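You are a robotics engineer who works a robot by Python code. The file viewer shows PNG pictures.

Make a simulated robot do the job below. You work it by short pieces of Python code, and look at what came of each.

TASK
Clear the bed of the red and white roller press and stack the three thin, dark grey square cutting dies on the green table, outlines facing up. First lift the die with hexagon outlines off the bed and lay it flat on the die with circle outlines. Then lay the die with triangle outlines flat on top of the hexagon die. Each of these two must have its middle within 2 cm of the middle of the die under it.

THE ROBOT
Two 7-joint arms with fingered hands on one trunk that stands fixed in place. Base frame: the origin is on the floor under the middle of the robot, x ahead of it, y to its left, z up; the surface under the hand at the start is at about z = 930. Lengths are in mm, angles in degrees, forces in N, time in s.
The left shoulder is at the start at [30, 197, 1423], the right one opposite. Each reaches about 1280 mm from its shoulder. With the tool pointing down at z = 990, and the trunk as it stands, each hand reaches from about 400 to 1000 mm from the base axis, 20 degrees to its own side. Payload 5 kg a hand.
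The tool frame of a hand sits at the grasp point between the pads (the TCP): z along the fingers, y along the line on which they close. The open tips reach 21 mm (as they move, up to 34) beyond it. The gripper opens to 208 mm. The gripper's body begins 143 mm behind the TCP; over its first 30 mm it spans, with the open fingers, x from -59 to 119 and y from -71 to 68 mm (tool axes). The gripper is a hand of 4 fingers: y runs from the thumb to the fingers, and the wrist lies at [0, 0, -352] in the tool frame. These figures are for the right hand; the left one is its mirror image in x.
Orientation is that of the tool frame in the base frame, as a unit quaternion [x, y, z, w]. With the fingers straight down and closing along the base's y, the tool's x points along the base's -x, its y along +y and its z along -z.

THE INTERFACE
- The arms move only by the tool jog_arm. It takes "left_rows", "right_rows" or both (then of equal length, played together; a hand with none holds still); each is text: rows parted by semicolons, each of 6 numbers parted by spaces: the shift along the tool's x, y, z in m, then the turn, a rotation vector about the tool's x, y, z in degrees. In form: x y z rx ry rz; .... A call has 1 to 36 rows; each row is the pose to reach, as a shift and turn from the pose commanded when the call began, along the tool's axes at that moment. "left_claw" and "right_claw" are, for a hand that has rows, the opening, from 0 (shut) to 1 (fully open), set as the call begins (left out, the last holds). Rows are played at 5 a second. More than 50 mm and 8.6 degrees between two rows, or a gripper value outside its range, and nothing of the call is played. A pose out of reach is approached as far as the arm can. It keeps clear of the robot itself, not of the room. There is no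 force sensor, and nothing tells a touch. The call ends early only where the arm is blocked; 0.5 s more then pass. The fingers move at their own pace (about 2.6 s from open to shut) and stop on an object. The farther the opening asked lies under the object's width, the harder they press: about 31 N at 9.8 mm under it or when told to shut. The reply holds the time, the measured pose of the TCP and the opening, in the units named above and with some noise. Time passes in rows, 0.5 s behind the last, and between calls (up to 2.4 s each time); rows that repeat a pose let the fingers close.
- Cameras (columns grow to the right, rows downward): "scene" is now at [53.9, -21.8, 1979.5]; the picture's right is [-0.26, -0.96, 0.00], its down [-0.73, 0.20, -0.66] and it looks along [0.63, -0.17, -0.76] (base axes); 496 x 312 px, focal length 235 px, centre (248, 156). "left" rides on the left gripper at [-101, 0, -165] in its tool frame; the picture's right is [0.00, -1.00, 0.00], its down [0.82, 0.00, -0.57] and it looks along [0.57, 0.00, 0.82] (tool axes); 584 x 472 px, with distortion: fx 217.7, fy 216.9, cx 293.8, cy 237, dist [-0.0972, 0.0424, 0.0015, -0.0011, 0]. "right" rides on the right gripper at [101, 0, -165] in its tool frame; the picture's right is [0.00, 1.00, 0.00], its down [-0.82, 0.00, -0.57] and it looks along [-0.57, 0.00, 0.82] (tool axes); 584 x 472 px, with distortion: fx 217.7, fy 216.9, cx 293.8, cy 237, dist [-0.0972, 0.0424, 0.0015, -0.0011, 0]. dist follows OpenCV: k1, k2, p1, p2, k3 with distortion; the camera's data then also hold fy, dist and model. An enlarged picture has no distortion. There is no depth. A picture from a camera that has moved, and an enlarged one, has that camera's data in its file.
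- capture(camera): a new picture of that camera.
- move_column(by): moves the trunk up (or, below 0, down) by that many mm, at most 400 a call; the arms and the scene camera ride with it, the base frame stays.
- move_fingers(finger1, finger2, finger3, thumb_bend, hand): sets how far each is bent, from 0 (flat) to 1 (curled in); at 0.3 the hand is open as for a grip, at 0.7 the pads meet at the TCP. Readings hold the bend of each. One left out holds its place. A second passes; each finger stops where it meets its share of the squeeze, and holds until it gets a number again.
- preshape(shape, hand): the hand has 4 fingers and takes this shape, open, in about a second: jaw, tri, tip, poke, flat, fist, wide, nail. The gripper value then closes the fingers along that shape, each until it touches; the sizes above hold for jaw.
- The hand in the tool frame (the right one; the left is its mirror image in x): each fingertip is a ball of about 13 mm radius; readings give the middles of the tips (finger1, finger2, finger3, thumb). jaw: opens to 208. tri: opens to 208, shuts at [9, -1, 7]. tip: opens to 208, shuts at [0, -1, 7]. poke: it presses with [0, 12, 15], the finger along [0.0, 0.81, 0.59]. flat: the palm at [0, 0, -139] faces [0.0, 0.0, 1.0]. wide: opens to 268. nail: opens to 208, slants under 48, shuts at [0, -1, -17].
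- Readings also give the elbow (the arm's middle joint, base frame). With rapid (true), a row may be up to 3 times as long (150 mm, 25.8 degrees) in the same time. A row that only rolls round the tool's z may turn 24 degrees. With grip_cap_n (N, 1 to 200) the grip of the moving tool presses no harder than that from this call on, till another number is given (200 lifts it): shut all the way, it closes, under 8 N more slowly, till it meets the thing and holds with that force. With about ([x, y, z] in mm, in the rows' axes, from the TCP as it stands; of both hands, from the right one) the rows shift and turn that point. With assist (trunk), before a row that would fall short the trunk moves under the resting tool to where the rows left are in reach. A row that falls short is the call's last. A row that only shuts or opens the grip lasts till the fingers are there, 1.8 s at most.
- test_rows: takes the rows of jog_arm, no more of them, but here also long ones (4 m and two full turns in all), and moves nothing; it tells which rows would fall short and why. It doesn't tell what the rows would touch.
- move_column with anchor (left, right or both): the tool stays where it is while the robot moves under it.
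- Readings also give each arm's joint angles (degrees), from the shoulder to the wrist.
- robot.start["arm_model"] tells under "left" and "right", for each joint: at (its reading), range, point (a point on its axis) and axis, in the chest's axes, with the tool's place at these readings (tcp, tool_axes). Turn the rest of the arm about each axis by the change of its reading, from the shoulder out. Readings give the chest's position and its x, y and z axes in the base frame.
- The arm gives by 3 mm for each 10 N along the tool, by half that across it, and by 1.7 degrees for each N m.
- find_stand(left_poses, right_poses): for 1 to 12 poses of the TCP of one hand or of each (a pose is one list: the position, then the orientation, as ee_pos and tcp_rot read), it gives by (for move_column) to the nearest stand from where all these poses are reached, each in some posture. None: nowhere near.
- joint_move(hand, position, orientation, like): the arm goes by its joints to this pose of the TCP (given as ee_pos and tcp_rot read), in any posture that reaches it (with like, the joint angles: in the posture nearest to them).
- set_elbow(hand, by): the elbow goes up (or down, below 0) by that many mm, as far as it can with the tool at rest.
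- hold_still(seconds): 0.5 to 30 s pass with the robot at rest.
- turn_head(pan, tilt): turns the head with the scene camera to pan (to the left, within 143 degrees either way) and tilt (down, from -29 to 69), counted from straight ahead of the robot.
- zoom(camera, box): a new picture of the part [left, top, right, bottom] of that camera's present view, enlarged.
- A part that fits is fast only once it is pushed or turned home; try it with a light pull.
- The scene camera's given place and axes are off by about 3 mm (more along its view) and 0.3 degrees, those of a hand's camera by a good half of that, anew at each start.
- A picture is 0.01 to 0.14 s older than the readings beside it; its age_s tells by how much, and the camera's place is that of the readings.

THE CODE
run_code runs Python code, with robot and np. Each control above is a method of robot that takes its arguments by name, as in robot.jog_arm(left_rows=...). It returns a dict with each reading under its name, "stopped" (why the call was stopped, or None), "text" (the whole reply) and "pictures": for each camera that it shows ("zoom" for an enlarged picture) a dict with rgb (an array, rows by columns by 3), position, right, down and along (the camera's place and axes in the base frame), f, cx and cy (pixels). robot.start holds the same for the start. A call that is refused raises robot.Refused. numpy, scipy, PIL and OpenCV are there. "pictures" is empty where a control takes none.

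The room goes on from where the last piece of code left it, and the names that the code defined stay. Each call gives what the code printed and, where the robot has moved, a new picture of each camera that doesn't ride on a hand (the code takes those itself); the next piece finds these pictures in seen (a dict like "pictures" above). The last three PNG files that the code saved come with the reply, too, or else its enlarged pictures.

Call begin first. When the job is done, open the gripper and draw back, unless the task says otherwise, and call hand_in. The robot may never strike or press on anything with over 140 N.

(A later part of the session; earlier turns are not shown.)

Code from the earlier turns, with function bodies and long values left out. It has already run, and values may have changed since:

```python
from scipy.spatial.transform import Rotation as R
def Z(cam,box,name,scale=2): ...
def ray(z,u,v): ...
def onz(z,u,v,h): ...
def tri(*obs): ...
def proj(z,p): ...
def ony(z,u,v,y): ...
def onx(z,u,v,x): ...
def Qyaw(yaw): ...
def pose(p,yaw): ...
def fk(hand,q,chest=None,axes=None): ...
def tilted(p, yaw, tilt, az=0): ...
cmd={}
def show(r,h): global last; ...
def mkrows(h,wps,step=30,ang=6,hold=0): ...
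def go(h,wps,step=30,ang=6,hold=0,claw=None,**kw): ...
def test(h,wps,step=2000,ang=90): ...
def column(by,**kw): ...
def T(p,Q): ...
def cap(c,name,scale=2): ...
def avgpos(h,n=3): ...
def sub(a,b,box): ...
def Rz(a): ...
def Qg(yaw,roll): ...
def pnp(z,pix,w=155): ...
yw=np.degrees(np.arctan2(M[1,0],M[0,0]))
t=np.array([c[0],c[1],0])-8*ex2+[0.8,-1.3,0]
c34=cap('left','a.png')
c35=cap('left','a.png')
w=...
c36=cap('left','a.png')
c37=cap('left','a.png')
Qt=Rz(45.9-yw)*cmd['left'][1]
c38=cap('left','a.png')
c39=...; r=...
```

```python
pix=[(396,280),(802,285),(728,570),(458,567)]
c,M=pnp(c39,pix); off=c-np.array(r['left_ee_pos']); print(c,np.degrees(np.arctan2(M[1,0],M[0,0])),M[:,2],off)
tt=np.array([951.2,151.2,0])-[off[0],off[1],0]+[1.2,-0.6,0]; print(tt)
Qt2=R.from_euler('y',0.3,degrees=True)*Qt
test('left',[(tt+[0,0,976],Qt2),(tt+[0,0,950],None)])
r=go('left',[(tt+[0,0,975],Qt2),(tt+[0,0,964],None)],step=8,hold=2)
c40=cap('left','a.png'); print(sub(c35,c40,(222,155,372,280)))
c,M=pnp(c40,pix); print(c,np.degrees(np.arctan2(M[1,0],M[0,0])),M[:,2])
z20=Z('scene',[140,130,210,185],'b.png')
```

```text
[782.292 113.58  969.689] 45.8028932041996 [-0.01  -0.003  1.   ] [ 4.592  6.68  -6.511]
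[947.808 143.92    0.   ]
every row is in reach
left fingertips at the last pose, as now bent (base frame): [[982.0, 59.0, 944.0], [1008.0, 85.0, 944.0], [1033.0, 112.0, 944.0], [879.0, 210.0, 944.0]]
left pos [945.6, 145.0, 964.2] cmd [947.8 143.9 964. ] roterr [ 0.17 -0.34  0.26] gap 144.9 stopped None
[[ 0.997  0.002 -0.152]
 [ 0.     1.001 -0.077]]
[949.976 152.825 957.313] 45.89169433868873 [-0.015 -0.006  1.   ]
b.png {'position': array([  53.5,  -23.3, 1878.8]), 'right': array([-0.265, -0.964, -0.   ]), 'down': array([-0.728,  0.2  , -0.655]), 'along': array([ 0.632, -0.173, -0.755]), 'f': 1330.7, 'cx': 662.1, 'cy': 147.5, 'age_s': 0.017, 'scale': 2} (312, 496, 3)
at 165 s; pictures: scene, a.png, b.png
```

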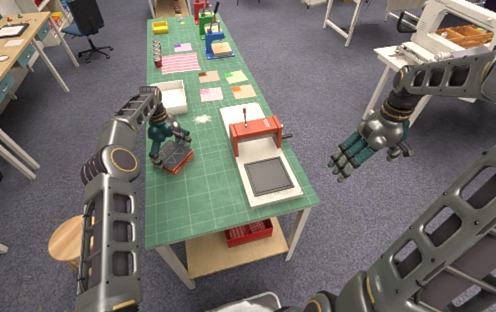

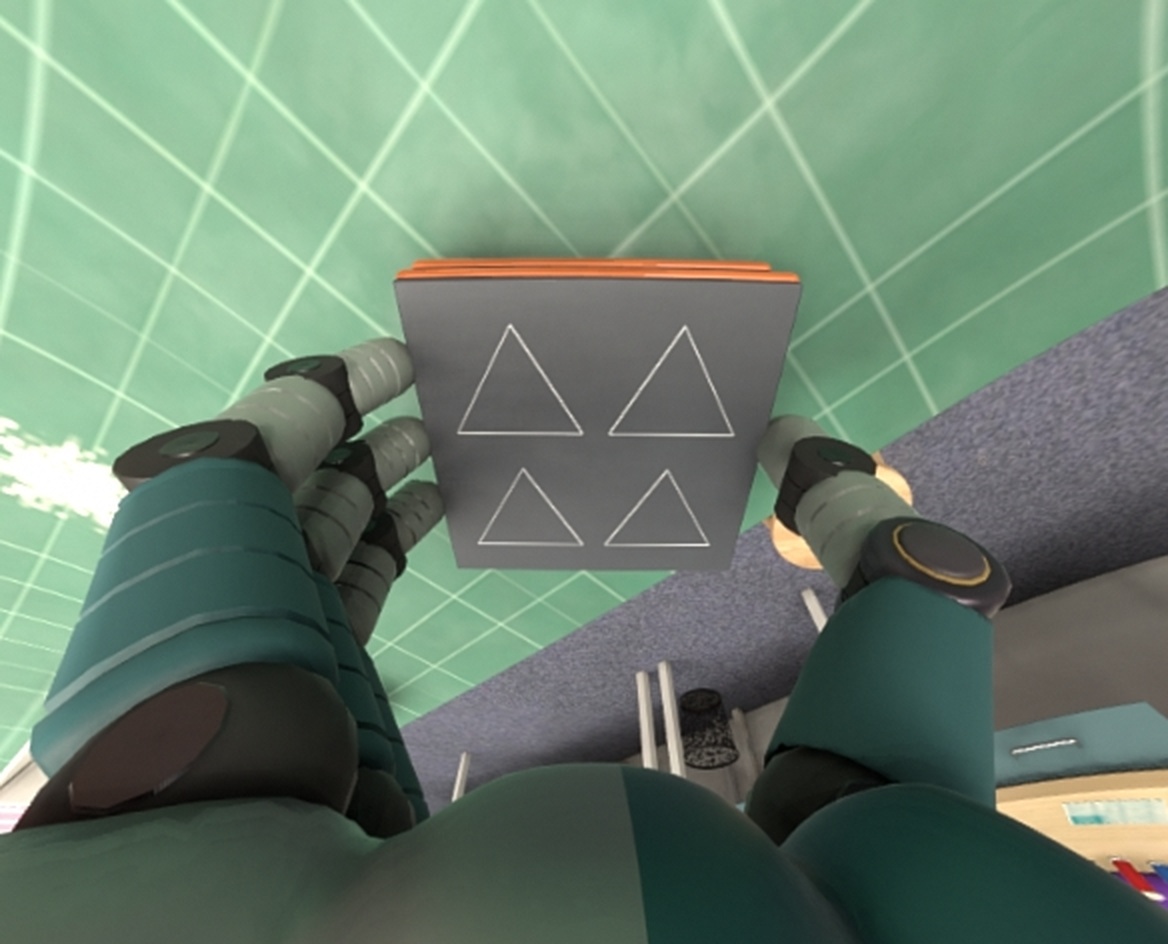

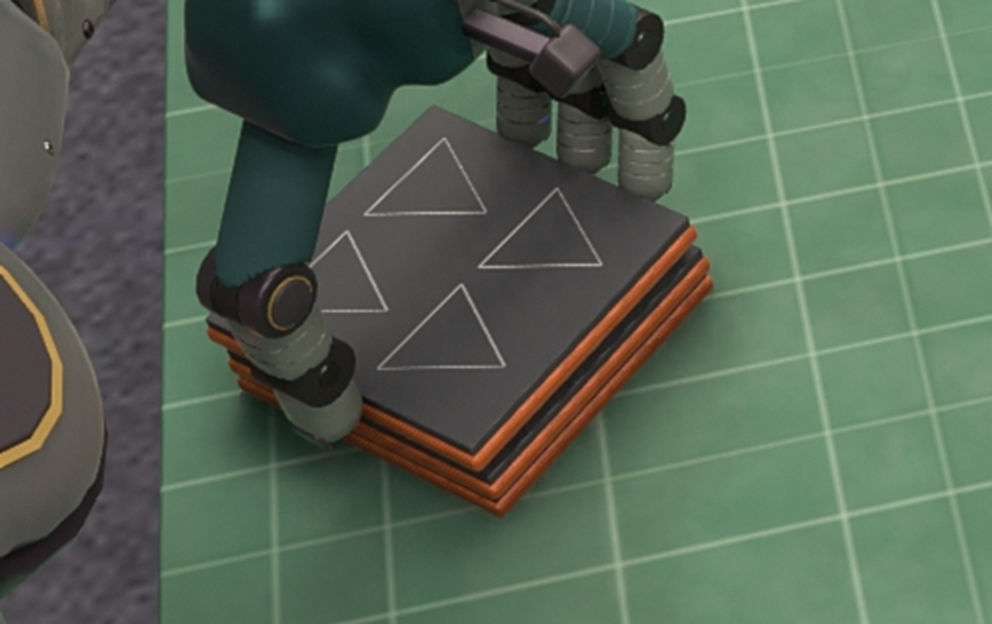

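```python
tt2=tt+[0.3,-2.3,0]
r=go('left',[(tt2+[0,0,961],R.from_euler('y',0.4,degrees=True)*Qt2)],step=2,hold=1)
for zz in [958,956,954,952,950]:
    r=go('left',[(tt2+[0,0,zz],None)],step=2,hold=1)
    if r['left_ee_pos'][2]-zz>3.0: break
c41=cap('left','a.png'); print(sub(c35,c41,(222,155,372,280)))
z20=Z('scene',[140,130,210,185],'b.png')
```

```text
left pos [946.7, 142.9, 961.5] cmd [948.1 141.6 961. ] roterr [ 0.11 -0.02  0.15] gap 144.9 stopped None
left pos [947.1, 142.4, 959.0] cmd [948.1 141.6 958. ] roterr [0.22 0.02 0.15] gap 144.9 stopped None
left pos [946.3, 141.8, 957.1] cmd [948.1 141.6 956. ] roterr [0.22 0.02 0.15] gap 144.9 stopped None
left pos [947.3, 142.1, 954.2] cmd [948.1 141.6 954. ] roterr [0.22 0.02 0.15] gap 144.9 stopped None
left pos [946.6, 142.1, 955.1] cmd [948.1 141.6 952. ] roterr [ 0.05 -0.17 -0.  ] gap 145.0 stopped None
[[ 0.998 -0.001  0.022]
 [-0.001  1.002 -0.053]]
b.png {'position': array([  53.1,  -23.4, 1878.9]), 'right': array([-0.265, -0.964, -0.   ]), 'down': array([-0.728,  0.2  , -0.655]), 'along': array([ 0.632, -0.173, -0.755]), 'f': 1330.7, 'cx': 662.1, 'cy': 147.5, 'age_s': 0.035, 'scale': 2} (312, 496, 3)
at 168 s; pictures: scene, a.png, b.png
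```

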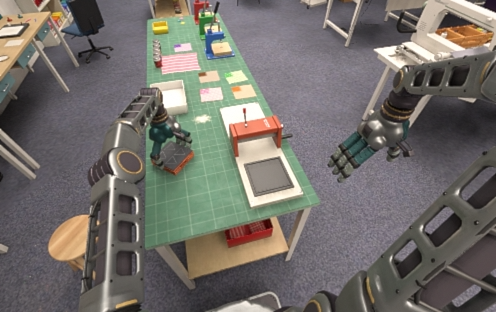

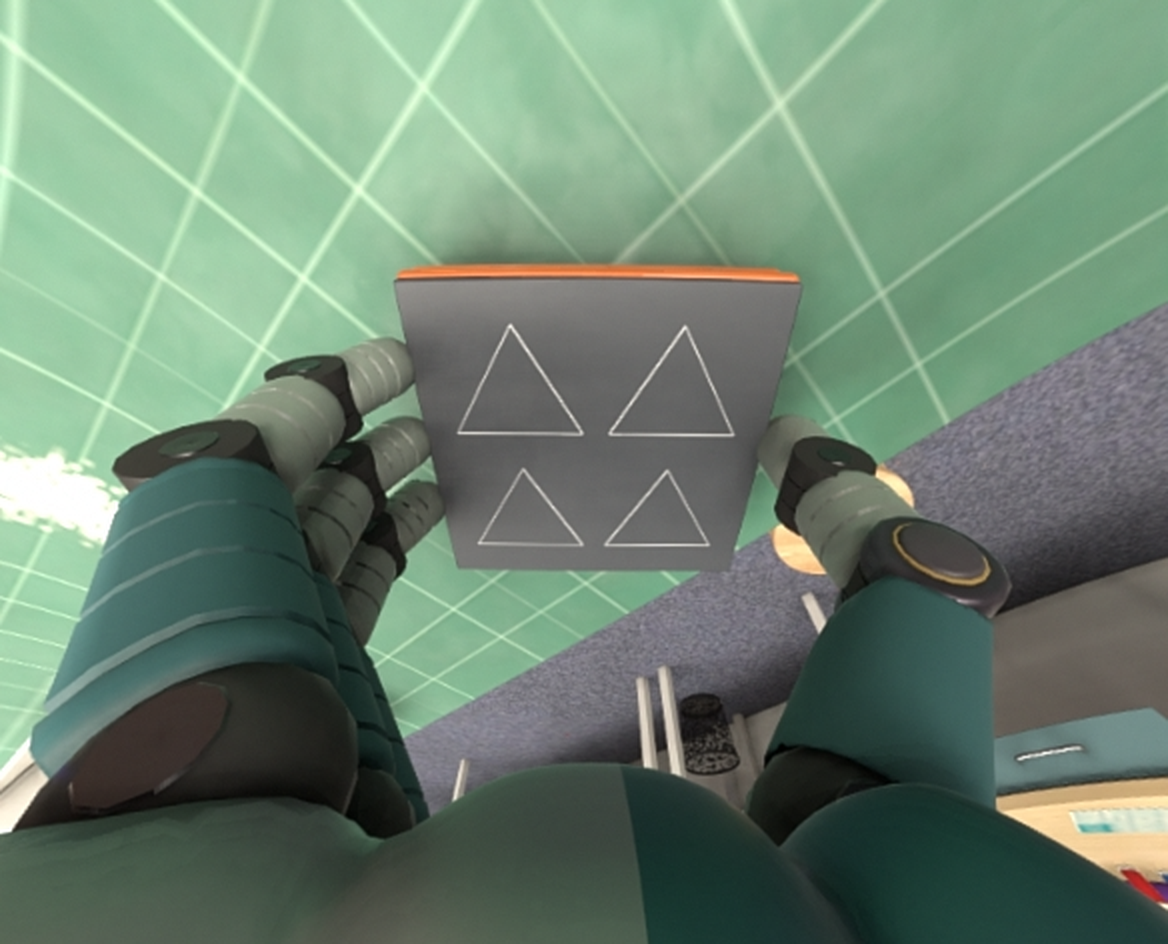

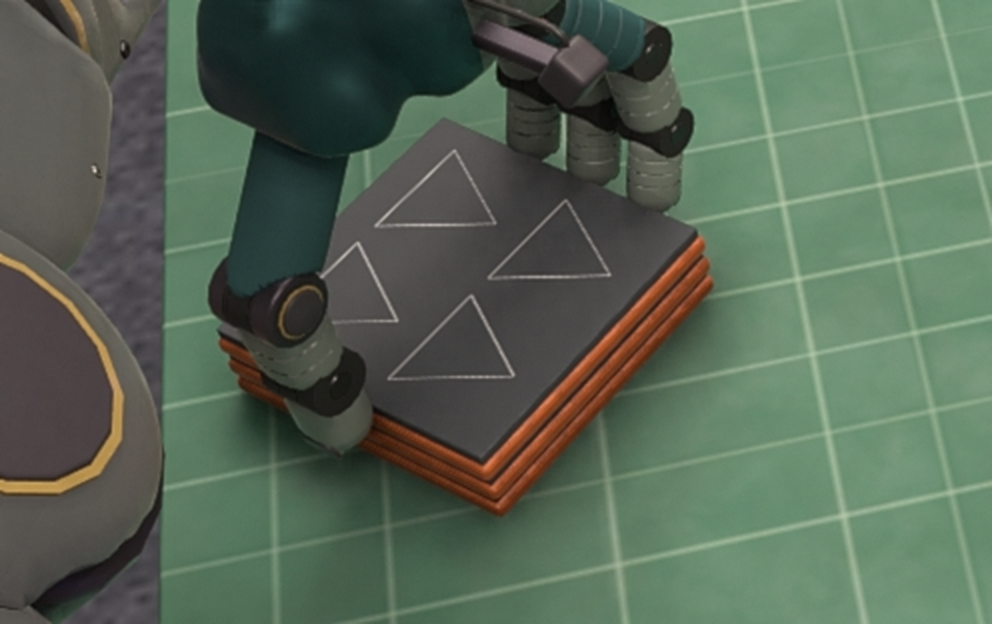

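```python
r=go('left',[(tt2+[0,0,953],None)],hold=6,claw=0.9)
r=go('left',[(tt2+[0,0,990],None),([925,135,1030],None),([860,110,1070],None)],step=12,hold=0)
r=go('left',[([760,130,1090],Qg(10,0))],step=20,ang=5,hold=2,claw=1.0)
c42=cap('left','a.png')
q=proj(c42,[951,151,935])/2
z21=Z('left',[int(q[0]-70),int(q[1]-55),int(q[0]+70),int(q[1]+55)],'b.png')
z22=Z('scene',[140,130,210,185],'c.png')
```

```text
left pos [945.7, 142.5, 954.1] cmd [948.1 141.6 953. ] roterr [0.22 0.02 0.15] gap 186.2 stopped None
left pos [859.4, 109.2, 1070.7] cmd [ 860.  110. 1070.] roterr [0.22 0.02 0.15] gap 186.1 stopped None
left pos [758.3, 130.0, 1090.8] cmd [ 760.  130. 1090.] roterr [ 0.36 -0.2  -0.24] gap 207.2 stopped None
b.png {'position': array([ 659.8,  111.2, 1256.4]), 'right': array([-0.175,  0.985,  0.004]), 'down': array([0.806, 0.141, 0.574]), 'along': array([ 0.565,  0.104, -0.819]), 'f': 888.8, 'cx': 320.1, 'cy': 119.8, 'age_s': 0.026, 'scale': 2} (475, 584, 3)
c.png {'position': array([  52.6,  -23.2, 1880. ]), 'right': array([-0.265, -0.964, -0.   ]), 'down': array([-0.728,  0.2  , -0.656]), 'along': array([ 0.632, -0.173, -0.755]), 'f': 1330.7, 'cx': 662.1, 'cy': 147.5, 'age_s': 0.037, 'scale': 2} (312, 496, 3)
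at 176 s; pictures: scene, a.png, b.png, c.png
```

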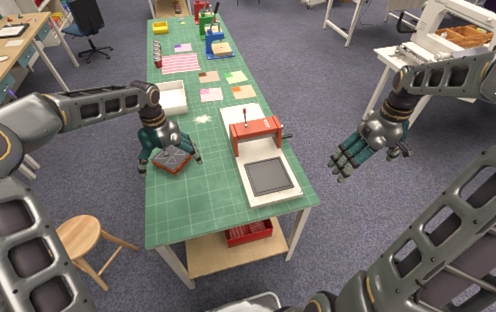

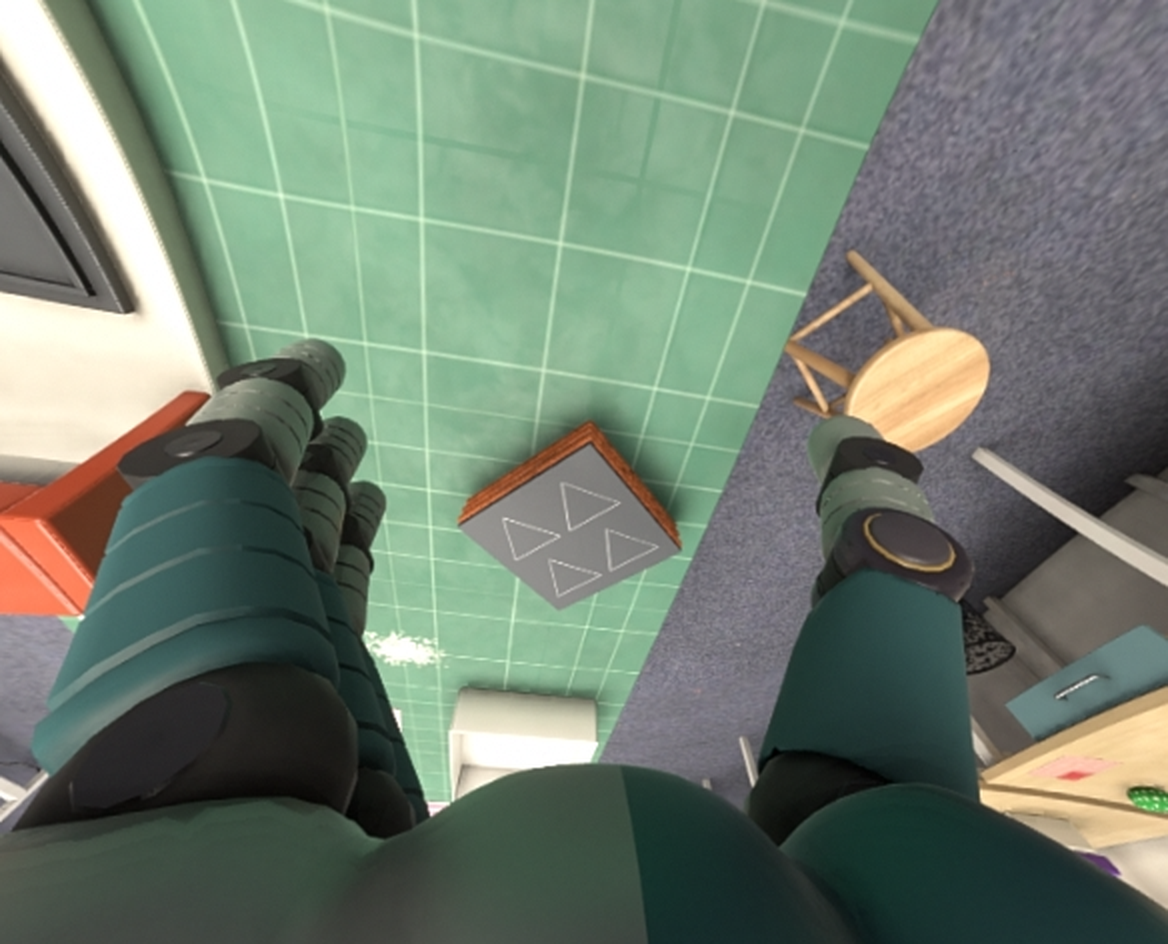

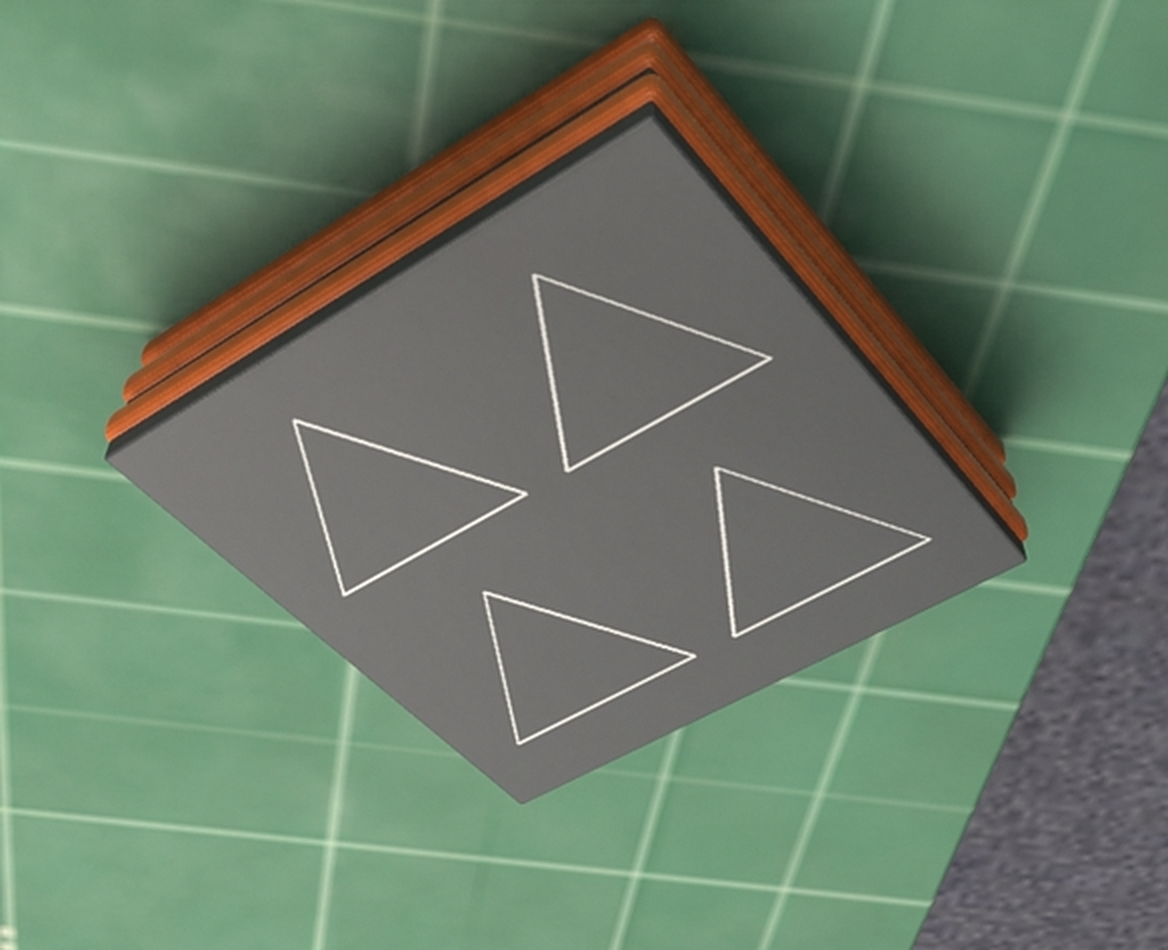

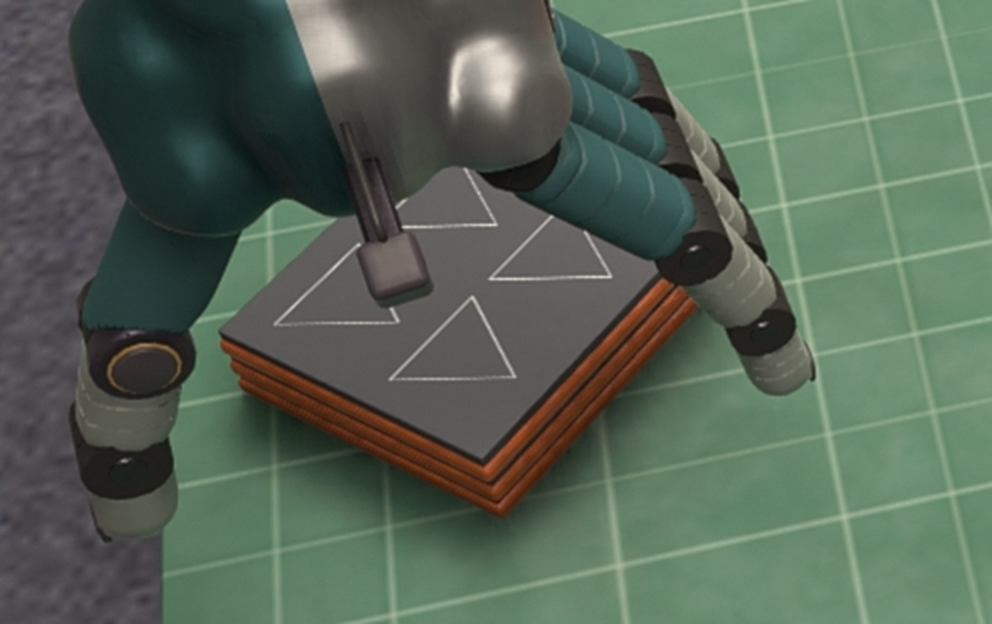

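```python
c,M=pnp(z21,[(653,115),(1025,560),(522,803),(106,458)]); print('top die',c,M[:,2])
r=go('left',[([620,300,1150],Qg(0,0))],step=25,hold=2)
r=robot.hold_still(seconds=2)
z23=Z('scene',[135,95,325,235],'a.png')
z24=Z('scene',[235,140,315,200],'b.png')
for nm,p in [('plate nl',(591.2,-201.7,946.9)),('plate nr',(591.4,-398.7,946.6)),('plate fr',(788.9,-398.8,946.9))]:
    print(nm,proj(z24,p).round())
```

```text
top die [951.239 149.249 948.882] [-0.005  0.005  1.   ]
left pos [618.1, 300.5, 1151.9] cmd [ 620.  300. 1150.] roterr [ 0.11 -0.11  0.11] gap 207.2 stopped None
a.png {'position': array([  51.1,  -22. , 1880. ]), 'right': array([-0.265, -0.964,  0.   ]), 'down': array([-0.728,  0.2  , -0.656]), 'along': array([ 0.633, -0.174, -0.754]), 'f': 522.8, 'cx': 288.1, 'cy': 135.9, 'age_s': 0.022, 'scale': 2} (312, 496, 3)
b.png {'position': array([  51.1,  -22. , 1880. ]), 'right': array([-0.265, -0.964,  0.   ]), 'down': array([-0.728,  0.2  , -0.656]), 'along': array([ 0.633, -0.174, -0.754]), 'f': 1219.8, 'cx': 107.6, 'cy': 83.2, 'age_s': 0.022, 'scale': 2} (312, 496, 3)
plate nl [284. 583.]
plate nr [698. 484.]
plate fr [547. 168.]
at 180 s; pictures: scene, a.png, b.png
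```

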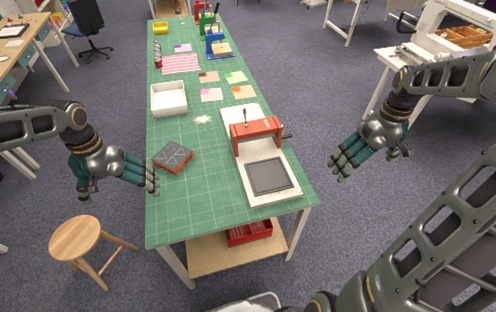

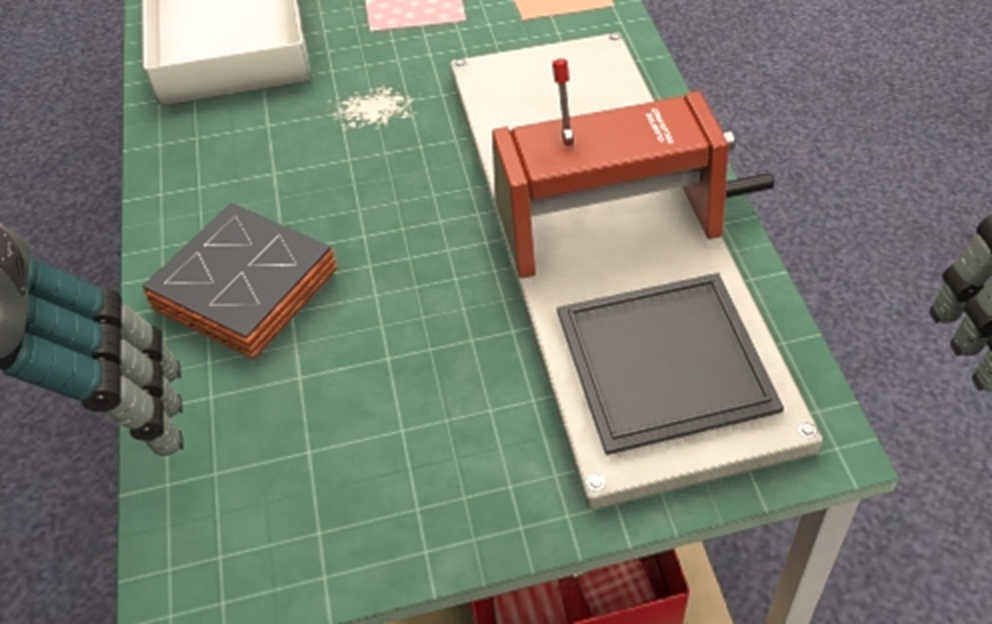

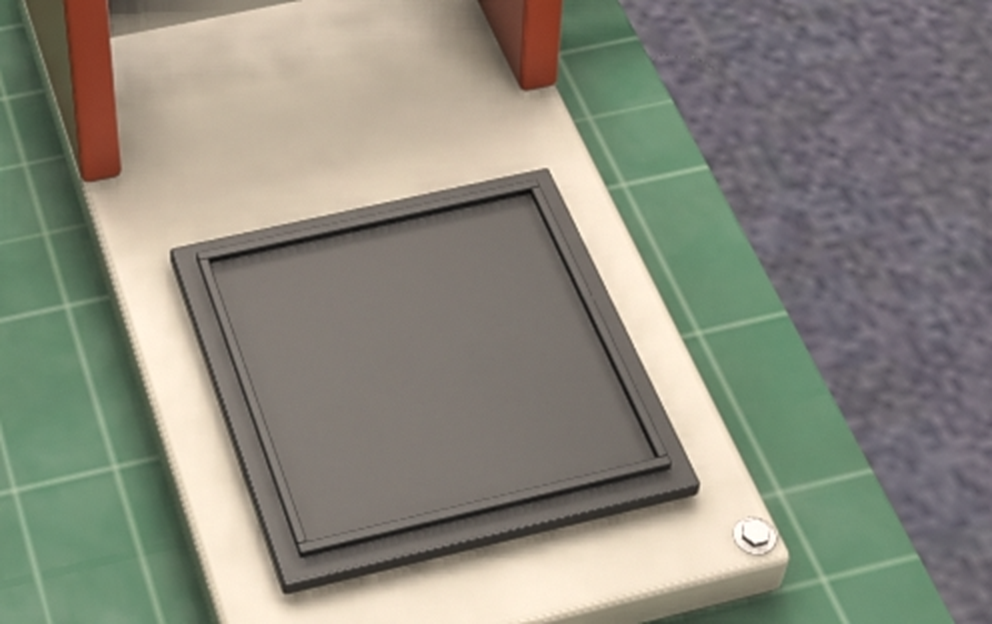

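Request:
hand_in()

```text
Handed in.
```

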